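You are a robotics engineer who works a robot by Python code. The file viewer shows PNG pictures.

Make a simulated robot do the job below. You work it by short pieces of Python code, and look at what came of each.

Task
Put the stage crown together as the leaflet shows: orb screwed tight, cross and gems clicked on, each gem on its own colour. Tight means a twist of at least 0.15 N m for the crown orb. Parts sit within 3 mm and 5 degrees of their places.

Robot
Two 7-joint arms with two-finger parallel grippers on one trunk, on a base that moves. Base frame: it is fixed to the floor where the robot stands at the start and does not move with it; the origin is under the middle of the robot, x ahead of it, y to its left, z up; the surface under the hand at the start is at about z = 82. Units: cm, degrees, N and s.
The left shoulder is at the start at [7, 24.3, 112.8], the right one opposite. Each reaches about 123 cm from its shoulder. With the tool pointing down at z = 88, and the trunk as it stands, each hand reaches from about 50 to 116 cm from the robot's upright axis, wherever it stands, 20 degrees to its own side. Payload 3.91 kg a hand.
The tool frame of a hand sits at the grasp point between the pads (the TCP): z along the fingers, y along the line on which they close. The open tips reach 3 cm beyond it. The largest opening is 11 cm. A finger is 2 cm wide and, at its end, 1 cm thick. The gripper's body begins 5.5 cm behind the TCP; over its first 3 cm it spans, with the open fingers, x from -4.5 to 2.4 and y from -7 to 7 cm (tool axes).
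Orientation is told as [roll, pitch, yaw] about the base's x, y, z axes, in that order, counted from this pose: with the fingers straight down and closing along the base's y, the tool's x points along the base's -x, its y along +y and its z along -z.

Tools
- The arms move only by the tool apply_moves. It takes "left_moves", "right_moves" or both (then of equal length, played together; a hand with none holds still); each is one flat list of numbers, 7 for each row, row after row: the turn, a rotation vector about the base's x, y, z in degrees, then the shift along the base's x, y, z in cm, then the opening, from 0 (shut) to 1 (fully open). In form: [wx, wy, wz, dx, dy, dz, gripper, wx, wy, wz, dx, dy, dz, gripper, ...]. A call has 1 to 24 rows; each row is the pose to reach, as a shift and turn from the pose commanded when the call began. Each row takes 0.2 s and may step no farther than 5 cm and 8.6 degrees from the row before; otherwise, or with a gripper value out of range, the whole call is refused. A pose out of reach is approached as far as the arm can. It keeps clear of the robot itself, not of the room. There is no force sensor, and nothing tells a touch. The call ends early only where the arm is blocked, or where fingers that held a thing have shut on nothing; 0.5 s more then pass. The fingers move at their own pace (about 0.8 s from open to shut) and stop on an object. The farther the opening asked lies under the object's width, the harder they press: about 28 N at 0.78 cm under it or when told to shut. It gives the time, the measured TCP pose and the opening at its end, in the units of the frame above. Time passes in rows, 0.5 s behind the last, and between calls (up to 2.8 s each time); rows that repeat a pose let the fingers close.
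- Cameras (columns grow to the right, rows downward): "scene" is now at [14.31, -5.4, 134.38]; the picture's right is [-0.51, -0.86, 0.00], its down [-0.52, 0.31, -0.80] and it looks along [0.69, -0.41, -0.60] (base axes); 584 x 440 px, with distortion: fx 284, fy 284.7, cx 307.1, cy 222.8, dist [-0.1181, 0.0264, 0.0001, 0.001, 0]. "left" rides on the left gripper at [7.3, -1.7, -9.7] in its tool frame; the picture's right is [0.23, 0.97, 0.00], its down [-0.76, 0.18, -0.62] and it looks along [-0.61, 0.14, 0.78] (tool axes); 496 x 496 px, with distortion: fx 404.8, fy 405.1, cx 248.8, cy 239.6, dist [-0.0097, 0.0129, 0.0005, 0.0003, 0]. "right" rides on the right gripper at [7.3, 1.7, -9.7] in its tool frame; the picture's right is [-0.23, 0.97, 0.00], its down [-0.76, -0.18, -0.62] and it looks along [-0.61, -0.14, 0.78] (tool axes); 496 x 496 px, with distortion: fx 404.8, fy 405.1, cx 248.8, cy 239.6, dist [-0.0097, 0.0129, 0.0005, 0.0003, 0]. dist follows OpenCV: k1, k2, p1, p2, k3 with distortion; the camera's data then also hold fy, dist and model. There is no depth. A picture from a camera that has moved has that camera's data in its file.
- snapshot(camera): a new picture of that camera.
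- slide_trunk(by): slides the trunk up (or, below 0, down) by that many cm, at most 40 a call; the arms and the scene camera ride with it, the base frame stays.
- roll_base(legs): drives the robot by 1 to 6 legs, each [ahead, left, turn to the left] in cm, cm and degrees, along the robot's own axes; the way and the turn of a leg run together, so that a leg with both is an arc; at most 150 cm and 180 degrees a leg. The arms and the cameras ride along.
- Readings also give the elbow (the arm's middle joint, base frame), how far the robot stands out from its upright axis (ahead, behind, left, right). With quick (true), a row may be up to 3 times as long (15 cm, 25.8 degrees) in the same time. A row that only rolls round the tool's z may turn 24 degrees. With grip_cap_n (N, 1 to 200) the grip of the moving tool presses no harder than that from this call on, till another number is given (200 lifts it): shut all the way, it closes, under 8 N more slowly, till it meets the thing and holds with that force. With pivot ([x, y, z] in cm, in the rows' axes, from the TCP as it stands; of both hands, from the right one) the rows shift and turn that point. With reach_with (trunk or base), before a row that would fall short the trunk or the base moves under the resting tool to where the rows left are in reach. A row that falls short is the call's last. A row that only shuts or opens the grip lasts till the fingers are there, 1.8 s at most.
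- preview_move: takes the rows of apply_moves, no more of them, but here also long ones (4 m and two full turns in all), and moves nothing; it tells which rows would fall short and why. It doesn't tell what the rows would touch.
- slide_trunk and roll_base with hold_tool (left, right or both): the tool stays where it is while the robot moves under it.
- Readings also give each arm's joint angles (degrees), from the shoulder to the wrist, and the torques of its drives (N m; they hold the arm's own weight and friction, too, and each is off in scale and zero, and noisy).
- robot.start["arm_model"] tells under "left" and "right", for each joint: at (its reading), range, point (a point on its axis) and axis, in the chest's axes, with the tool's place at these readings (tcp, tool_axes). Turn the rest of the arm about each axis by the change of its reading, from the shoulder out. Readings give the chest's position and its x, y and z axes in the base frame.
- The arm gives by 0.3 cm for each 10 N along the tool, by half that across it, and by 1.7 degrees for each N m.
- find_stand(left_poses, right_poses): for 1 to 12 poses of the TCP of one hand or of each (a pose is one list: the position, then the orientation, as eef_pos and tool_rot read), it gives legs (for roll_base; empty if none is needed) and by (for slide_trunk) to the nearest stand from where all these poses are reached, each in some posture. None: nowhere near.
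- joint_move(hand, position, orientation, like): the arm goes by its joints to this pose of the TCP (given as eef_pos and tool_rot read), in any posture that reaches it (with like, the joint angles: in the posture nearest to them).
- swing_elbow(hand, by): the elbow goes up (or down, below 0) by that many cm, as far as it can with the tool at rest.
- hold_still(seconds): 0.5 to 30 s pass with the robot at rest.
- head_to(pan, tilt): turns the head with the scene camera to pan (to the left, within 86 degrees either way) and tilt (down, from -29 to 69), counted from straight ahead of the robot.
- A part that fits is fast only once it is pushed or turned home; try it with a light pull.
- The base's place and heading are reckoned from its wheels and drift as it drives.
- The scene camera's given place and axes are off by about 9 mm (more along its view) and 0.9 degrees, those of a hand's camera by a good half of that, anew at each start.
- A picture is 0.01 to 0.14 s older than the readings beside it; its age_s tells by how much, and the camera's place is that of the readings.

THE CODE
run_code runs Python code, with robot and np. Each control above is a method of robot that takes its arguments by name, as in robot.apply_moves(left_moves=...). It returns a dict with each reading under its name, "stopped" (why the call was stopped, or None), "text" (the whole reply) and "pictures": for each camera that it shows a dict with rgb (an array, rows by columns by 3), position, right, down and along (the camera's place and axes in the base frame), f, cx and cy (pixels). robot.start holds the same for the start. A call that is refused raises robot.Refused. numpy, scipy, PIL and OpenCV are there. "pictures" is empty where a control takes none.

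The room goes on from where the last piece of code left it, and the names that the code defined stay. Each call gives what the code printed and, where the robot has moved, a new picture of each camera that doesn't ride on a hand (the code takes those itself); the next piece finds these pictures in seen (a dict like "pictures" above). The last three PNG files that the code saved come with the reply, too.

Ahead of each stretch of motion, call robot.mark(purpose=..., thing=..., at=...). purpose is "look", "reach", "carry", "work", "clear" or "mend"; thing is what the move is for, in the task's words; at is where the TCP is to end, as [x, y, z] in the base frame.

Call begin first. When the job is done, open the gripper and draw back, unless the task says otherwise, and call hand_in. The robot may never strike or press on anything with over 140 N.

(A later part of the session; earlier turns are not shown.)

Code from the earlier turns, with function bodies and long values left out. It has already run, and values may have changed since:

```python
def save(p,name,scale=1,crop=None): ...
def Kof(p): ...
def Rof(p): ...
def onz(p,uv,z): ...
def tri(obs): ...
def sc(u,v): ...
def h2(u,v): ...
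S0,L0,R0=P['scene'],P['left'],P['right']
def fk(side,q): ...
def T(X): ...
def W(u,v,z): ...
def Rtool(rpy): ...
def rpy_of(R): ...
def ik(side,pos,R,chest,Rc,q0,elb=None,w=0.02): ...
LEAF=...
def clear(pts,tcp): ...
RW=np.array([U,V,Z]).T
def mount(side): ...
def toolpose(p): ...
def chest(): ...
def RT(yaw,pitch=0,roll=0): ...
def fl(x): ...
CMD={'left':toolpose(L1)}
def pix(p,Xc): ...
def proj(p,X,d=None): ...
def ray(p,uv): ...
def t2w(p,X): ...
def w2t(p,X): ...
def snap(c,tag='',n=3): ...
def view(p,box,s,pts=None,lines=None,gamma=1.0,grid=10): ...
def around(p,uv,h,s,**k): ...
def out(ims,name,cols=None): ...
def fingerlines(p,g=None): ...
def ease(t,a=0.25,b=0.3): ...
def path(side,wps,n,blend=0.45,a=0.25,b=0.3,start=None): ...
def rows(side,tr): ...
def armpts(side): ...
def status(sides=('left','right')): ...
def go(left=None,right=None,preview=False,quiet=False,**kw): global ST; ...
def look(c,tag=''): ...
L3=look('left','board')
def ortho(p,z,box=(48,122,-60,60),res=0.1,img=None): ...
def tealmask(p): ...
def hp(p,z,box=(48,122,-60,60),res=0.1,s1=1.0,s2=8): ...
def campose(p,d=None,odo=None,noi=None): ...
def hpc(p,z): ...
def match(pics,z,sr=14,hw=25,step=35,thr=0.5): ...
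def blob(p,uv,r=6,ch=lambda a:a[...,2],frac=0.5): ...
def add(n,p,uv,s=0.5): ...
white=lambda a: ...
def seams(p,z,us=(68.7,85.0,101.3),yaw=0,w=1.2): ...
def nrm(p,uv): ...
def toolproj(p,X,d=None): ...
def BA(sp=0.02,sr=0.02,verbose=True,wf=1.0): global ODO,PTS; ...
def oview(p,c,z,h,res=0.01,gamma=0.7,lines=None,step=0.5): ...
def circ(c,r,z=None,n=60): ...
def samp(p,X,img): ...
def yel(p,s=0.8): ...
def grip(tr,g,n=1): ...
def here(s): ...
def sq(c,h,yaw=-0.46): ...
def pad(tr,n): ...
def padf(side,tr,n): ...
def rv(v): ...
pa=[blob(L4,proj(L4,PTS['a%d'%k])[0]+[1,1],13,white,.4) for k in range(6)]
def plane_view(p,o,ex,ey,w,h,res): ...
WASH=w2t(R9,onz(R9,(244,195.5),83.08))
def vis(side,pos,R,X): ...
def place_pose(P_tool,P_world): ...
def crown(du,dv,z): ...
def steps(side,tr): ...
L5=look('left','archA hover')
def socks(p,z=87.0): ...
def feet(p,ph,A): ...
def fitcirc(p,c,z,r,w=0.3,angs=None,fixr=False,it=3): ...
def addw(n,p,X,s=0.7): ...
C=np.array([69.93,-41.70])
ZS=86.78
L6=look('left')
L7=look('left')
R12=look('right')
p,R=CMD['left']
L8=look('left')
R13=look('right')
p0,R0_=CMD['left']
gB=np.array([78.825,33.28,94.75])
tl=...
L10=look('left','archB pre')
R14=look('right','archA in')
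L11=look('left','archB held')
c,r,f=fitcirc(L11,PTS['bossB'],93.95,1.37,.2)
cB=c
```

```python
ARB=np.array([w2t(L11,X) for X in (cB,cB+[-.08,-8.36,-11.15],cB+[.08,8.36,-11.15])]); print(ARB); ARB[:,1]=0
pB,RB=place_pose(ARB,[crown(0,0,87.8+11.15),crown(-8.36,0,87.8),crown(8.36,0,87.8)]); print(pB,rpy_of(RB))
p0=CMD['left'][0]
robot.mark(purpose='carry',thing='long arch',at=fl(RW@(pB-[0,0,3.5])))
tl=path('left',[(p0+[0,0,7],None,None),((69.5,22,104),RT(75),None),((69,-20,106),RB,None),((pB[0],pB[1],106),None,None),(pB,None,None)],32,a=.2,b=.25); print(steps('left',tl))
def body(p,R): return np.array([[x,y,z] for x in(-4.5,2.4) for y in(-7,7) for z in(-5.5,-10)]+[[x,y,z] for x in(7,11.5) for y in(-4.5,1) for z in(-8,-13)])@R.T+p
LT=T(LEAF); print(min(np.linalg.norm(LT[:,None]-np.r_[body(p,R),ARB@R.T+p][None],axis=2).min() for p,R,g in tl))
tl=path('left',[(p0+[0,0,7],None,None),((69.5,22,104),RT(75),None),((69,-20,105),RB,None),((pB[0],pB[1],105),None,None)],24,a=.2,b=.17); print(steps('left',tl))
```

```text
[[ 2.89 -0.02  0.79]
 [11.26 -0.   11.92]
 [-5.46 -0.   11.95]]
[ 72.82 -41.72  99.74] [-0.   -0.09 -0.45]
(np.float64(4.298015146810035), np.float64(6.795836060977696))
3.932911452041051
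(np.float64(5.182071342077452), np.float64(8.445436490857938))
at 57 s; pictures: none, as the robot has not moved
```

```python
tl=path('left',[(p0+[0,0,6.5],None,None),((70,22,103),RT(75),None),((69.5,-20,104),RB,None),((pB[0],pB[1],103),None,None)],24,a=.15,b=.14); print(steps('left',tl))
print(min(np.linalg.norm(LT[:,None]-np.r_[body(p,R),ARB@R.T+p][None],axis=2).min() for p,R,g in tl))
go(tl,quiet=True)
L12=look('left')
go(left=path('left',[(pB,None,None)],4,b=.6))
L13=look('left','archB hover');R15=look('right','archB hover')
out(view(L13,(0,0,496,380),3,lines=socks(L13,ZS)+feet(L13,L13,ARB)+[proj(L13,circ(t2w(L13,ARB[0]),1.4))],gamma=.8,grid=50),'l.png')
out(view(R15,(250,130,496,360),6,lines=socks(R15,ZS)+feet(R15,L13,ARB),gamma=.8,grid=10),'r.png')
print(t2w(L13,ARB))
```

```text
(np.float64(4.900456307496286), np.float64(7.348605047533517))
3.7565846618346077
pic 31 left [ 72.87 -41.98 102.89] [-0.19 -0.19 -0.66] off cmd [ 0.06 -0.26 -0.11] [-0.19 -0.09 -0.21]
t 64.0 stopped None trunk [-72.2, 21.8]
left cmd [ 72.82 -41.72  99.74] [-0.   -0.09 -0.45] read [ 72.87 -41.84  99.92] [-0.2 -0.2 -0.5] gap 1.34
   q [86.9, 2.7, -95.5, 101.3, -94.9, 84.7, -81.1] tau [40.94, 2.1, 15.97, -1.61, -0.51, 0.55, 0.12] elbow [ 76.   8. 124.] clr [10.  8. 10. 13.]
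pic 32 left [ 72.98 -41.89  99.72] [-0.22 -0.24 -0.57] off cmd [ 0.16 -0.17 -0.01] [-0.22 -0.15 -0.12]
pic 33 right [ 81.05 -65.04 101.98] [ -0.1  -18.15  94.19] off cmd [ 0.05 -0.04 -0.02] [ 0.16 -0.08  0.15]
[[ 70.09 -41.86  98.93]
 [ 61.76 -41.82  87.75]
 [ 78.48 -41.99  87.8 ]]
at 64 s; pictures: scene, l.png, r.png
```

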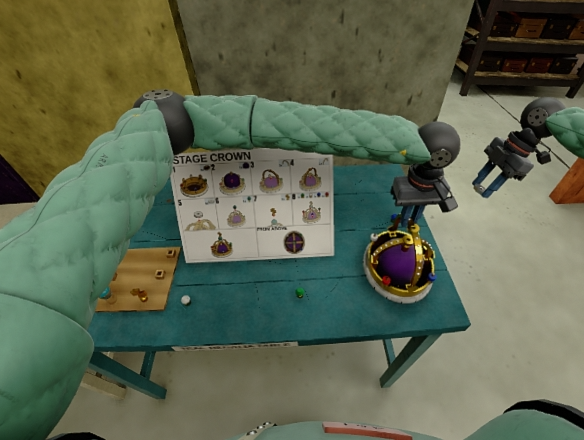

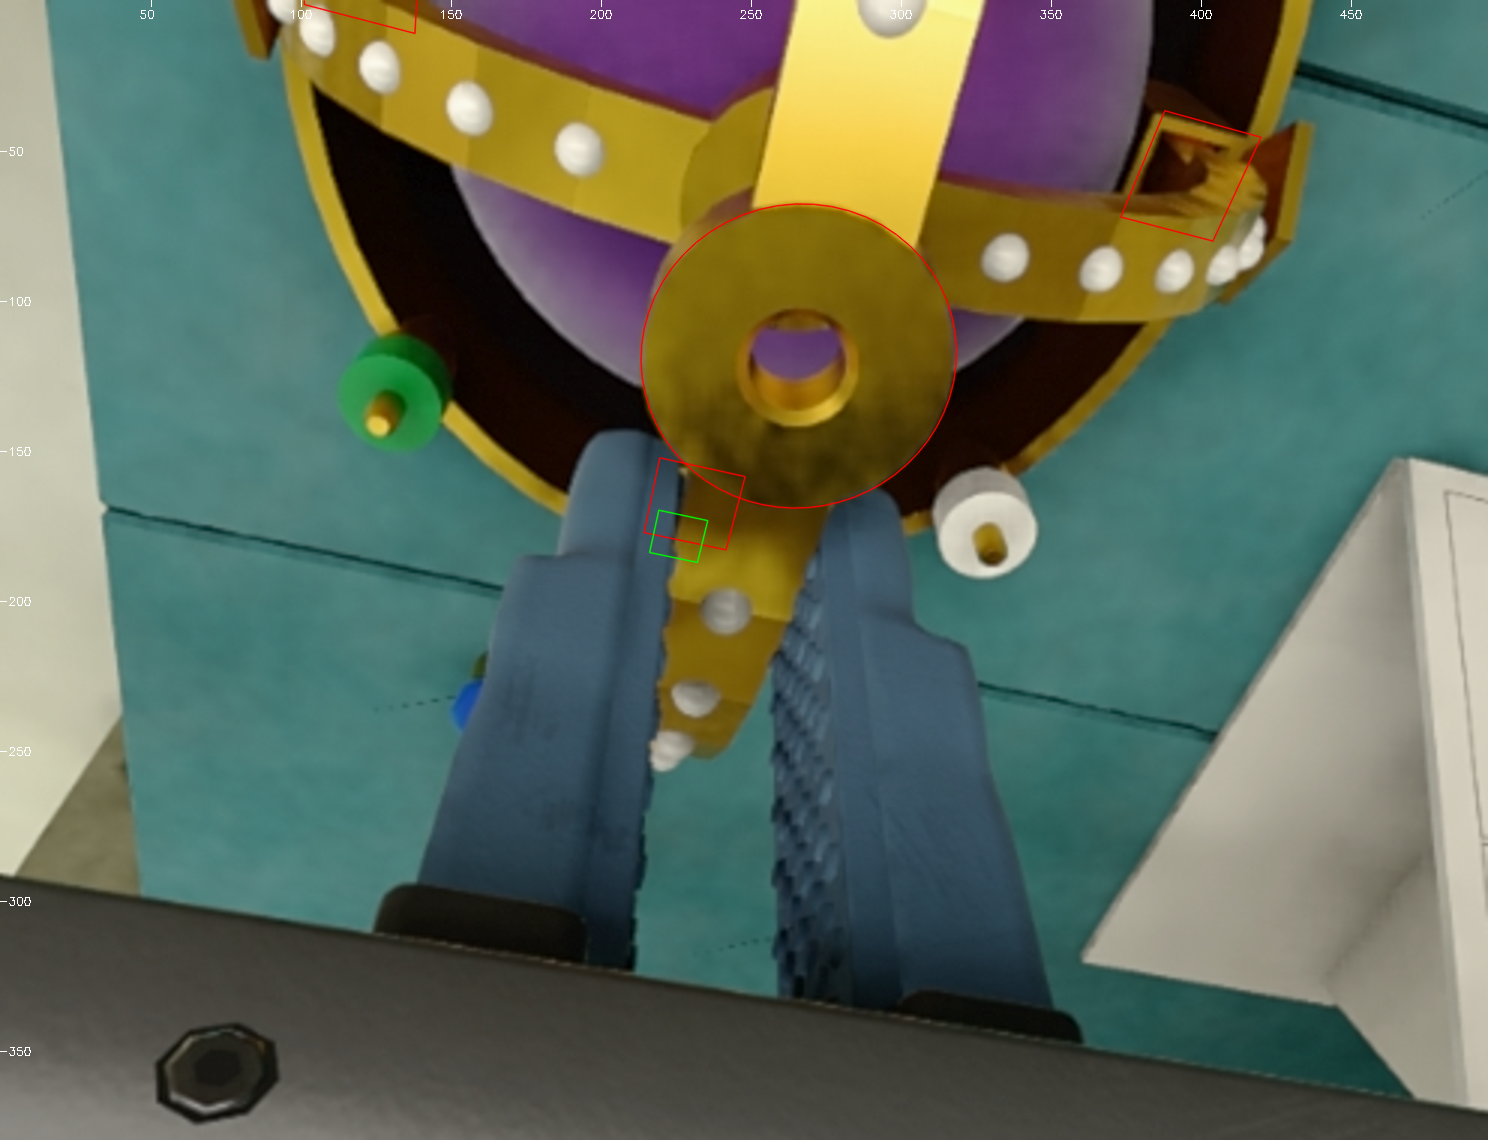

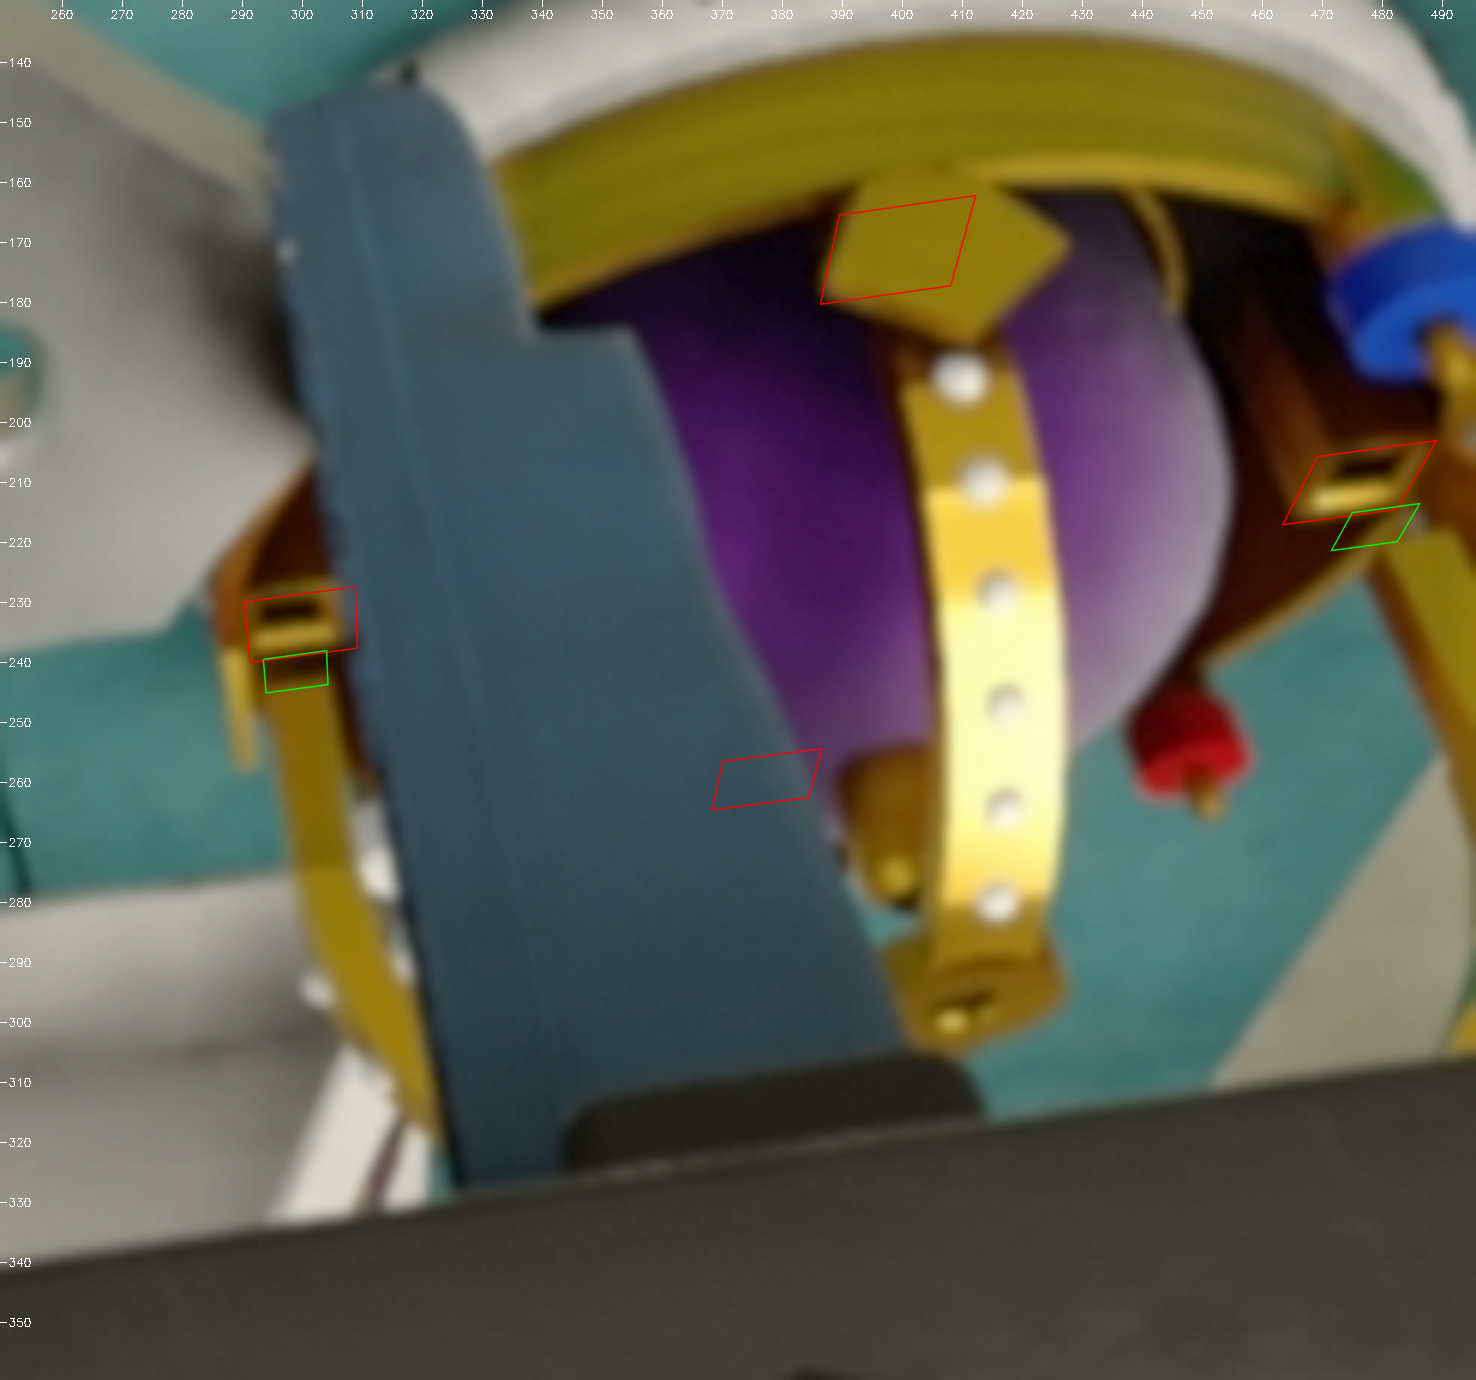

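```python
ZP=88.40
PL={'blue':(-6.74,-5.81),'white':(6.74,5.81),'red':(-6.74,5.81),'green':(6.74,-5.81)}
def posts(p,names,show=None):
    o={}
    for n in names:
        c,r,f=fitcirc(p,crown(*PL[n],0),ZP,0.95,.3); o[n]=c; print(' ',p['i'],n,c,'d',c-crown(*PL[n],ZP),round(r,3),round(f,2))
        if show is not None: show.append(oview(p,c,ZP,1.6,lines=[circ(c,r)]))
    return o
ims=[]
for p,ns in ((L5,['white','blue']),(L6,['white','blue']),(L7,['white','blue','green']),(L8,['white','blue','green']),(L12,['white','green']),(L13,['white','green'])): posts(p,ns,ims)
out(ims,'o.png',5)
out([view(R15,(280,220,320,270),16,gamma=.55),view(R15,(456,195,496,245),16,gamma=.55)],'r.png')
```

```text
18 white [ 76.78 -35.9   88.4 ] d [0.06 0.04 0.  ] 0.952 0.98
  18 blue [ 63.22 -47.38  88.4 ] d [0.08 0.07 0.  ] 0.963 0.89
  21 white [ 76.79 -35.98  88.4 ] d [ 0.07 -0.03  0.  ] 0.954 0.98
  21 blue [ 63.16 -47.45  88.4 ] d [0.02 0.01 0.  ] 0.966 0.93
  23 white [ 76.68 -36.03  88.4 ] d [-0.03 -0.08  0.  ] 0.953 0.91
  23 blue [ 63.1  -47.54  88.4 ] d [-0.04 -0.08  0.  ] 0.962 0.97
  23 green [ 76.55 -47.64  88.4 ] d [-0.08 -0.08  0.  ] 0.927 0.94
  25 white [ 76.79 -36.01  88.4 ] d [ 0.07 -0.06  0.  ] 0.959 0.93
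  25 blue [ 63.18 -47.54  88.4 ] d [ 0.04 -0.09  0.  ] 0.961 0.93
  25 green [ 76.63 -47.65  88.4 ] d [ 0.01 -0.09  0.  ] 0.925 0.92
  31 white [ 76.7 -36.   88.4] d [-0.02 -0.06  0.  ] 0.953 0.97
  31 green [ 76.55 -47.58  88.4 ] d [-0.07 -0.02  0.  ] 0.929 0.78
  32 white [ 76.73 -36.11  88.4 ] d [ 0.02 -0.17  0.  ] 0.955 0.95
  32 green [ 76.6  -47.68  88.4 ] d [-0.03 -0.12  0.  ] 0.926 0.85
at 64 s; pictures: o.png, r.png
```

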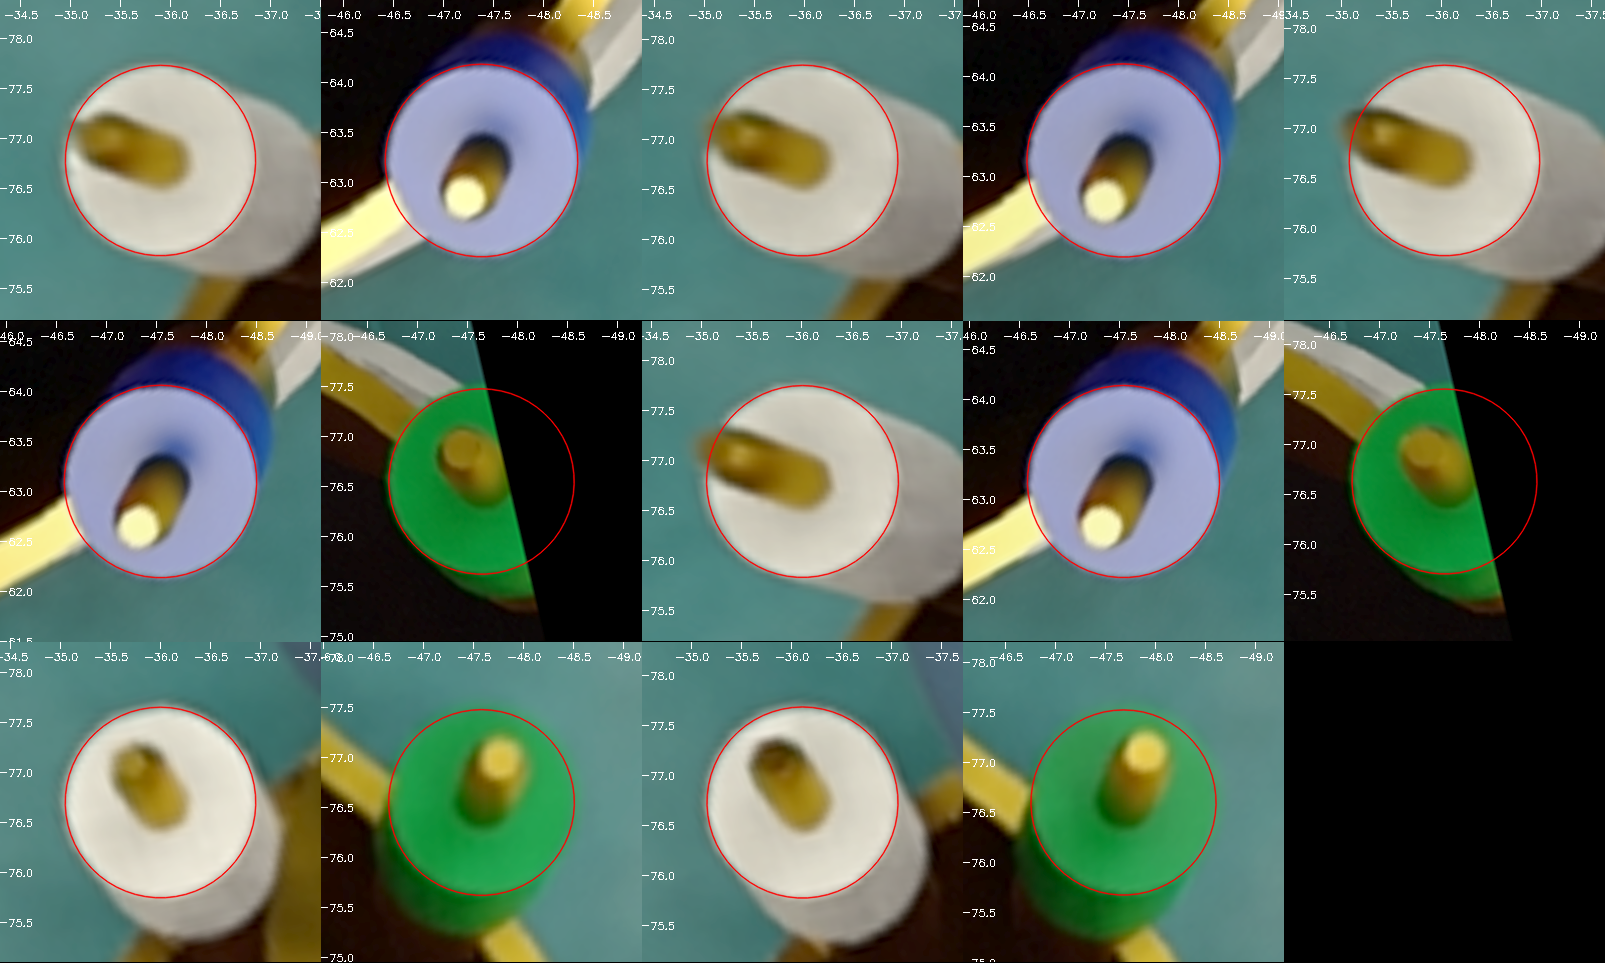

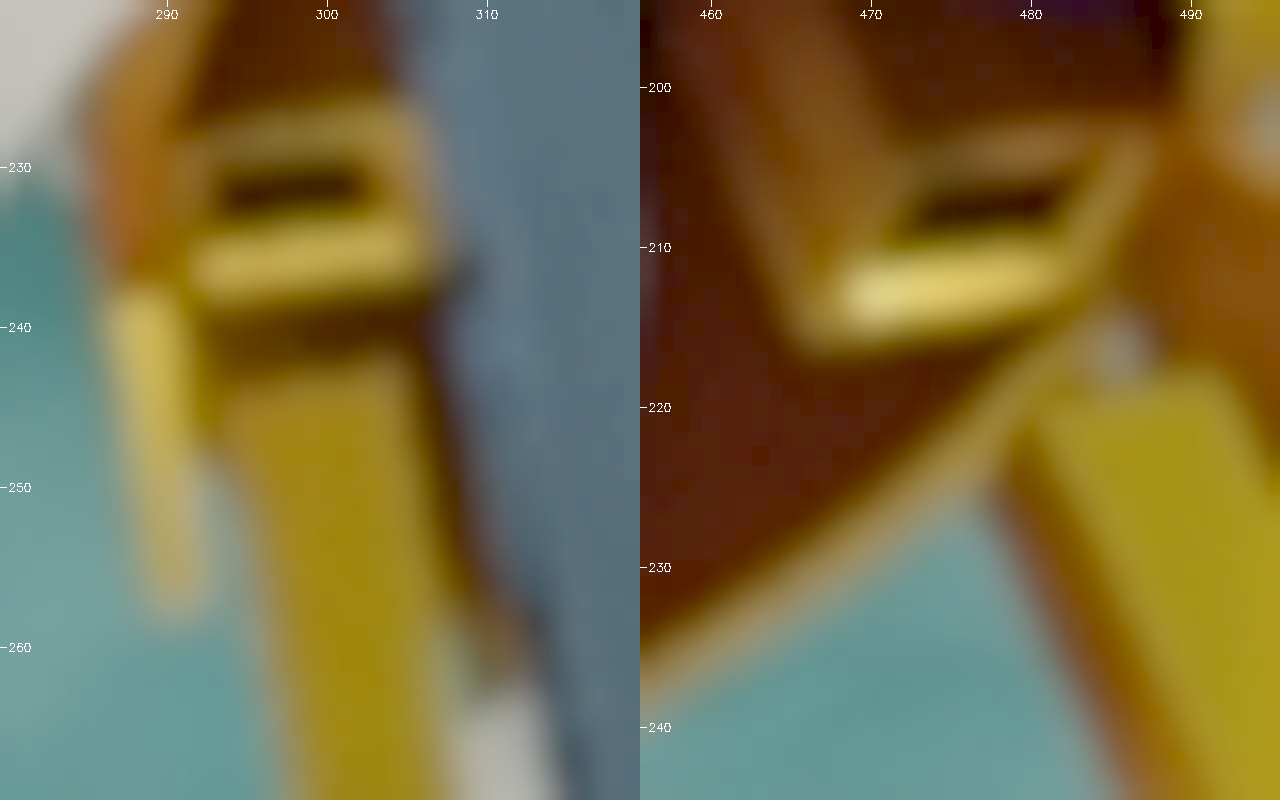

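```python
for s,f,v0 in (((297.9,231.9),(299.3,243),-41.77),((476.3,208.8),(485.8,218.6),-41.63)):
    o,d=ray(R15,s); a=o+d*(v0-o[1])/d[1]; o,d=ray(R15,f); b=o+d*(v0-.56-o[1])/d[1]; print(a,b,b-a)
```

```text
[ 78.41 -41.77  86.54] [ 78.48 -42.33  88.19] [ 0.07 -0.56  1.65]
[ 61.5  -41.63  86.64] [ 61.42 -42.19  88.22] [-0.08 -0.56  1.58]
at 64 s; pictures: none, as the robot has not moved
```

```python
p,R=CMD['left']; p=p+[-0.13,0.10,0]; R=rv([0.1,0.05,0.08])@R
go(left=path('left',[(p-[0,0,.7],R,None),(p-[0,0,2.3],None,None)],6,b=.5))
L14=look('left');R16=look('right')
posts(L14,['white','green']); c,r,f=fitcirc(L14,t2w(L14,ARB[0]),t2w(L14,ARB[0])[2],1.39,.2); print(w2t(L14,c),r); print(t2w(L14,ARB))
out([view(R16,(270,200,330,280),10,gamma=.55),view(R16,(436,175,496,255),10,gamma=.55)],'r.png')
```

```text
t 65.5 stopped None trunk [-72.2, 21.8]
left cmd [ 72.69 -41.62  97.44] [ 0.1  -0.04 -0.37] read [ 72.67 -41.58  97.51] [-0.2 -0.2 -0.5] gap 1.34
   q [85.6, 2.7, -96.9, 101.2, -96.5, 83.5, -80.9] tau [40.17, 2.02, 17.43, -0.6, -0.3, 0.56, 0.36] elbow [ 76.   9. 123.] clr [ 9.  6.  8. 12.]
pic 34 left [ 72.78 -41.73  97.42] [-0.22 -0.27 -0.6 ] off cmd [ 0.09 -0.11 -0.02] [-0.32 -0.23 -0.23]
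pic 35 right [ 81.05 -65.04 101.97] [ -0.09 -18.15  94.18] off cmd [ 0.05 -0.04 -0.03] [ 0.15 -0.08  0.15]
  34 white [ 76.75 -36.1   88.4 ] d [ 0.03 -0.16  0.  ] 0.956 0.98
  34 green [ 76.62 -47.72  88.4 ] d [ 0.   -0.16  0.  ] 0.949 0.98
[ 2.88 -0.    0.79] 1.390741227011696
[[ 69.9  -41.71  96.62]
 [ 61.57 -41.66  85.44]
 [ 78.29 -41.84  85.5 ]]
at 66 s; pictures: scene, r.png
```

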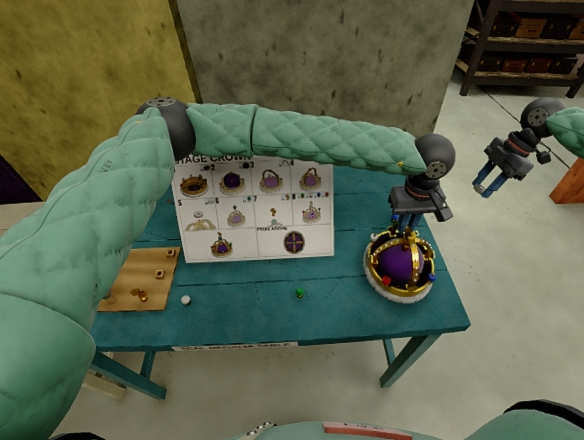

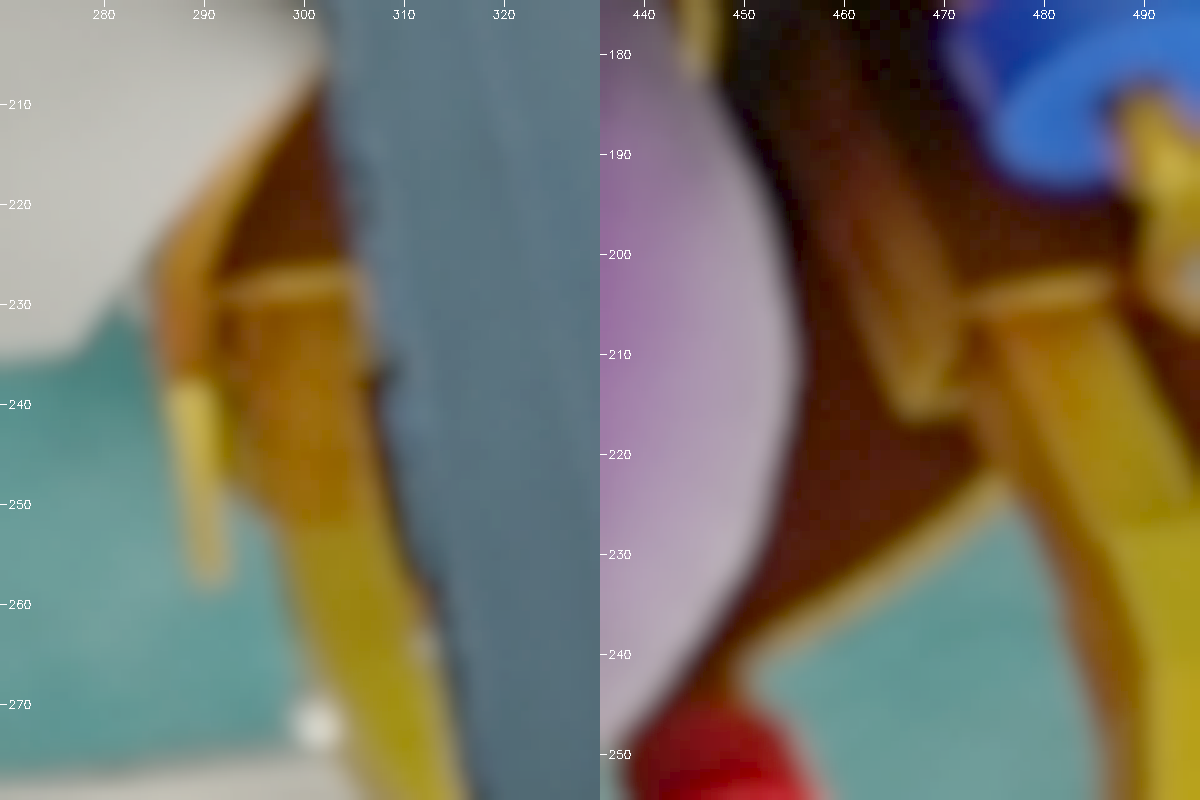

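```python
p,R=CMD['left']
go(left=path('left',[((p[0]+0.02,p[1]-0.08,95.93),None,None)],5,b=.6))
L15=look('left');R17=look('right')
posts(L15,['white','green']); c,r,f=fitcirc(L15,t2w(L15,ARB[0]),t2w(L15,ARB[0])[2],1.39,.2); print(w2t(L15,c),r); print(t2w(L15,ARB))
out([view(L15,(0,0,496,380),2,lines=socks(L15,ZS),gamma=.8,grid=50),view(R17,(270,100,496,330),4,gamma=.8,grid=50)],'l.png')
out([view(L3,(270,150,335,225),9,gamma=.7),view(L10,(410,110,496,210),7,gamma=.7),view(L0,(265,100,330,170),9,gamma=.7)],'o.png')
```

```text
t 66.6 stopped None trunk [-72.2, 21.8]
left cmd [ 72.71 -41.7   95.93] [ 0.1  -0.04 -0.37] read [ 72.64 -41.7   96.38] [ 0.2 -0.2 -0.7] gap 1.34
   q [85.1, 2.4, -97.6, 100.6, -97.0, 83.3, -81.1] tau [37.13, 0.16, 12.48, 0.3, -0.04, 0.71, 0.23] elbow [ 76.   9. 122.] clr [ 8.  6.  8. 12.]
pic 36 left [ 72.85 -41.76  96.22] [ 0.24 -0.15 -0.56] off cmd [ 0.14 -0.06  0.29] [ 0.14 -0.11 -0.19]
pic 37 right [ 81.04 -65.01 102.01] [ -0.12 -18.13  94.2 ] off cmd [ 0.04 -0.01  0.01] [ 0.14 -0.1   0.16]
  36 white [ 76.78 -36.06  88.4 ] d [ 0.07 -0.12  0.  ] 0.949 0.89
  36 green [ 76.66 -47.67  88.4 ] d [ 0.04 -0.11  0.  ] 0.946 0.96
[ 2.89 -0.01  0.79] 1.3887488567394641
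[[ 69.97 -41.73  95.42]
 [ 61.62 -41.6   84.27]
 [ 78.34 -41.77  84.28]]
at 67 s; pictures: scene, l.png, o.png
```

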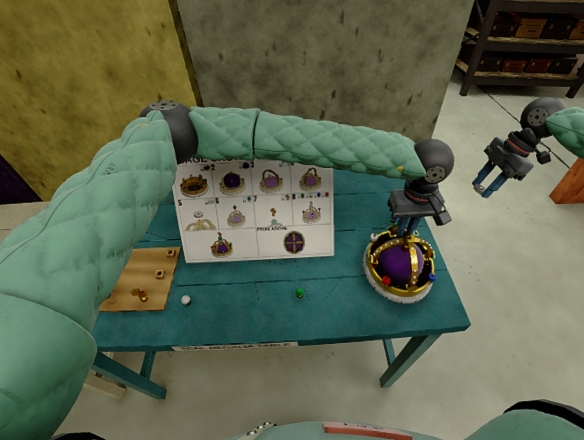

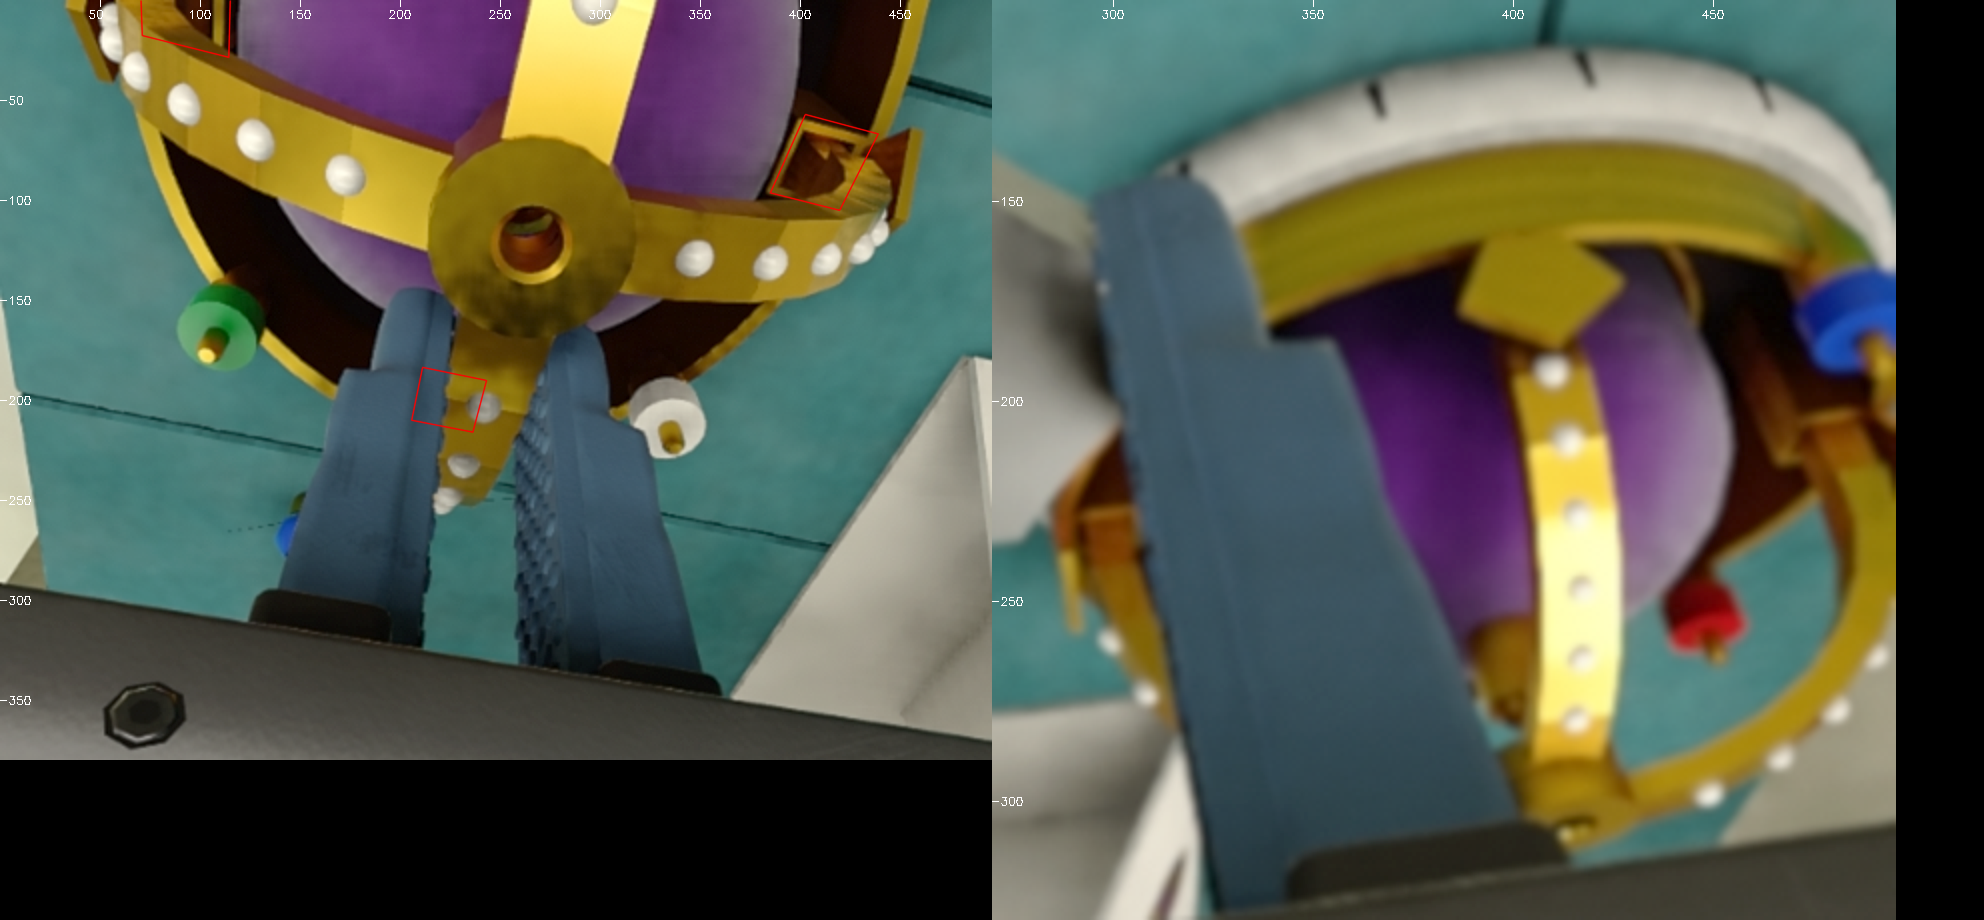

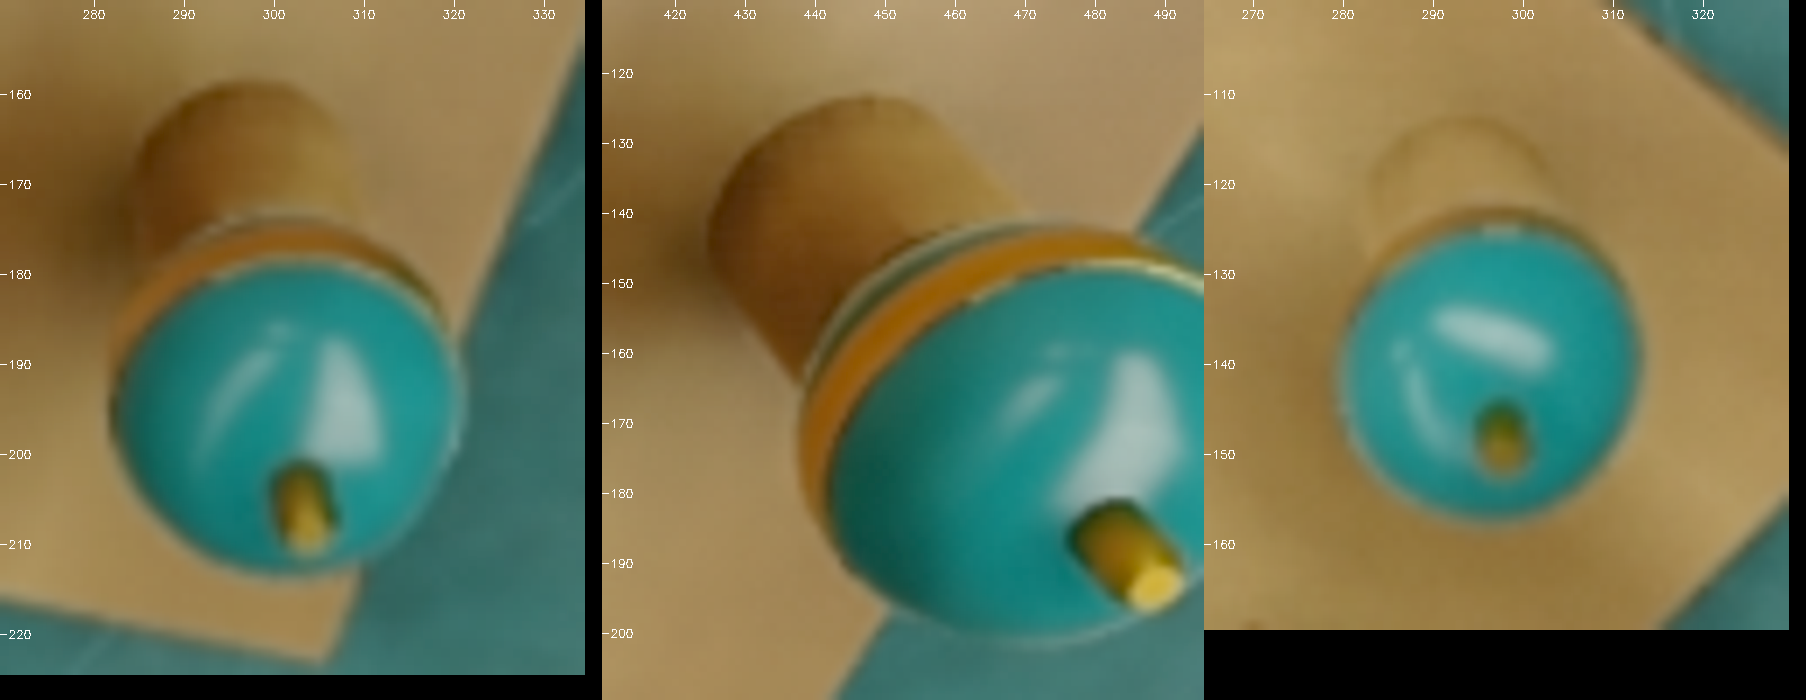

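```python
print('orb',tri([(L3,(301.3,193.5)),(L0,(296.3,140.2))]),'peg',tri([(L3,(303.9,208.8)),(L10,(488.6,193.6)),(L0,(297.7,150))]))
ORB=tri([(L3,(301.3,193.5)),(L0,(296.3,140.2))])[0]; print('r',19.8/404.8*((ORB-campose(L3)[0])@campose(L3)[1][:,2]))
p0,R0_=CMD['left']
robot.mark(purpose='clear',thing='long arch',at=fl(RW@(p0+[0,0,8])))
go(left=[(p0,R0_,3.6)],quiet=True)
L16=look('left','archB released'); posts(L16,['white','green']); c,r,f=fitcirc(L16,[*C,0],95.42,1.39,.25); print('boss',c,r)
C=np.array([69.93,-41.77]); ZB=95.42
robot.mark(purpose='carry',thing='washer',at=fl(W(*C,98.2)))
tl=path('left',[(p0+[0,0,7],None,None),((64,-22,104),RT(15),None),((63,28,103),RT(125),6.5),((ORB[0]+1,ORB[1]-1,97),RT(135),6.5)],24,a=.12,b=.14); print(steps('left',tl))
print(min(np.linalg.norm(LT[:,None]-body(p,R)[None],axis=2).min() for p,R,g in tl))
tr=padf('right',path('right',[((75,-52,107),RT(115,-8),None),((C[0]+.12,C[1]-.1,105.5),RT(134.55),None)],14),24); print(steps('right',tr))
go(tl,tr,preview=True)
```

```text
orb (array([64.93, 34.98, 87.29]), [0.08, 0.08]) peg (array([64.91, 34.91, 89.84]), [0.09, 0.1, 0.02])
r 1.763384285693849
pic 38 left [ 72.76 -41.64  95.94] [ 0.27 -0.08 -0.66] off cmd [0.06 0.06 0.01] [ 0.17 -0.04 -0.29]
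  38 white [ 76.81 -36.04  88.4 ] d [ 0.1 -0.1  0. ] 1.039 0.45
  38 green [ 76.66 -47.55  88.4 ] d [0.03 0.01 0.  ] 0.947 0.93
boss [ 69.97 -41.6   95.42] 1.3932624570811865
(np.float64(5.189542266027873), np.float64(9.360878395232909))
11.446380178537288
(np.float64(2.6956617242471554), np.float64(4.5865063975088285))
every row is in reach
at 67 s; pictures: scene
```

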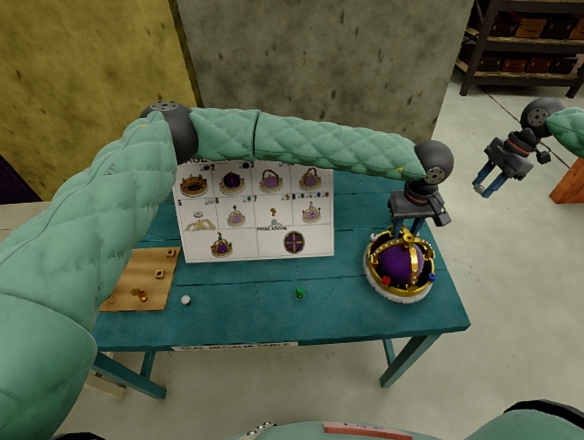

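```python
tl=path('left',[(p0+[0,0,6.5],None,None),((66.5,-18,103),RT(35),None),((ORB[0]+.3,ORB[1]-1,99),RT(115),6.5)],24,a=.14,b=.2); print(steps('left',tl))
print(min(np.linalg.norm(LT[:,None]-body(p,R)[None],axis=2).min() for p,R,g in tl))
go(tl,tr)
L17=look('left','orb pre');R18=look('right','washer hover')
c,r,f=fitcirc(R18,[*C,0],ZB,1.39,.25); print('boss',c,r,f)
out([view(L17,(0,0,496,380),2,pts=proj(L17,[ORB,(64.91,34.91,89.84)]),gamma=.8,grid=50),view(R18,(0,0,496,380),2,lines=[proj(R18,circ(c,r))],gamma=.8,grid=50)],'l.png')
out(view(R18,(170,70,320,250),7,lines=[proj(R18,circ(c,r)),proj(R18,circ(t2w(R18,WASH),.52))],gamma=.8),'r.png')
```

```text
(np.float64(4.421317925367712), np.float64(7.477881698319409))
10.144112731554928
t 73.5 stopped None trunk [-72.2, 21.8]
left cmd [65.23 33.98 99.  ] [  0.   0. 115.] read [65.47 33.9  99.05] [  0.1  -0.3 115.1] gap 6.55
   q [84.0, 90.4, -96.3, 131.7, -98.5, 80.8, -22.5] tau [11.37, 5.92, 13.1, -0.62, -0.7, 0.62, 0.31] elbow [ 26.  64. 127.] clr [59. 55. 23. 17.]
right cmd [ 70.05 -41.87 105.5 ] [  0.     0.   134.55] read [ 70.07 -41.72 105.59] [  0.    0.  134.4] gap 3.66
   q [77.5, 65.8, -79.7, 133.8, 85.3, -92.6, -67.4] tau [30.54, 1.39, 14.49, 4.75, -0.45, -0.15, -0.24] elbow [ 46. -86. 123.] clr [58. 50. 22. 16.]
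pic 39 left [65.38 34.03 98.99] [  0.08  -0.24 114.98] off cmd [ 0.16  0.04 -0.01] [ 0.19  0.17 -0.02]
pic 40 right [ 70.06 -41.75 105.6 ] [  0.08   0.12 134.35] off cmd [0.01 0.12 0.1 ] [-0.14 -0.03 -0.2 ]
boss [ 69.71 -41.59  95.42] 1.4540393610996931 0.7777777777777778
at 73 s; pictures: scene, l.png, r.png
```

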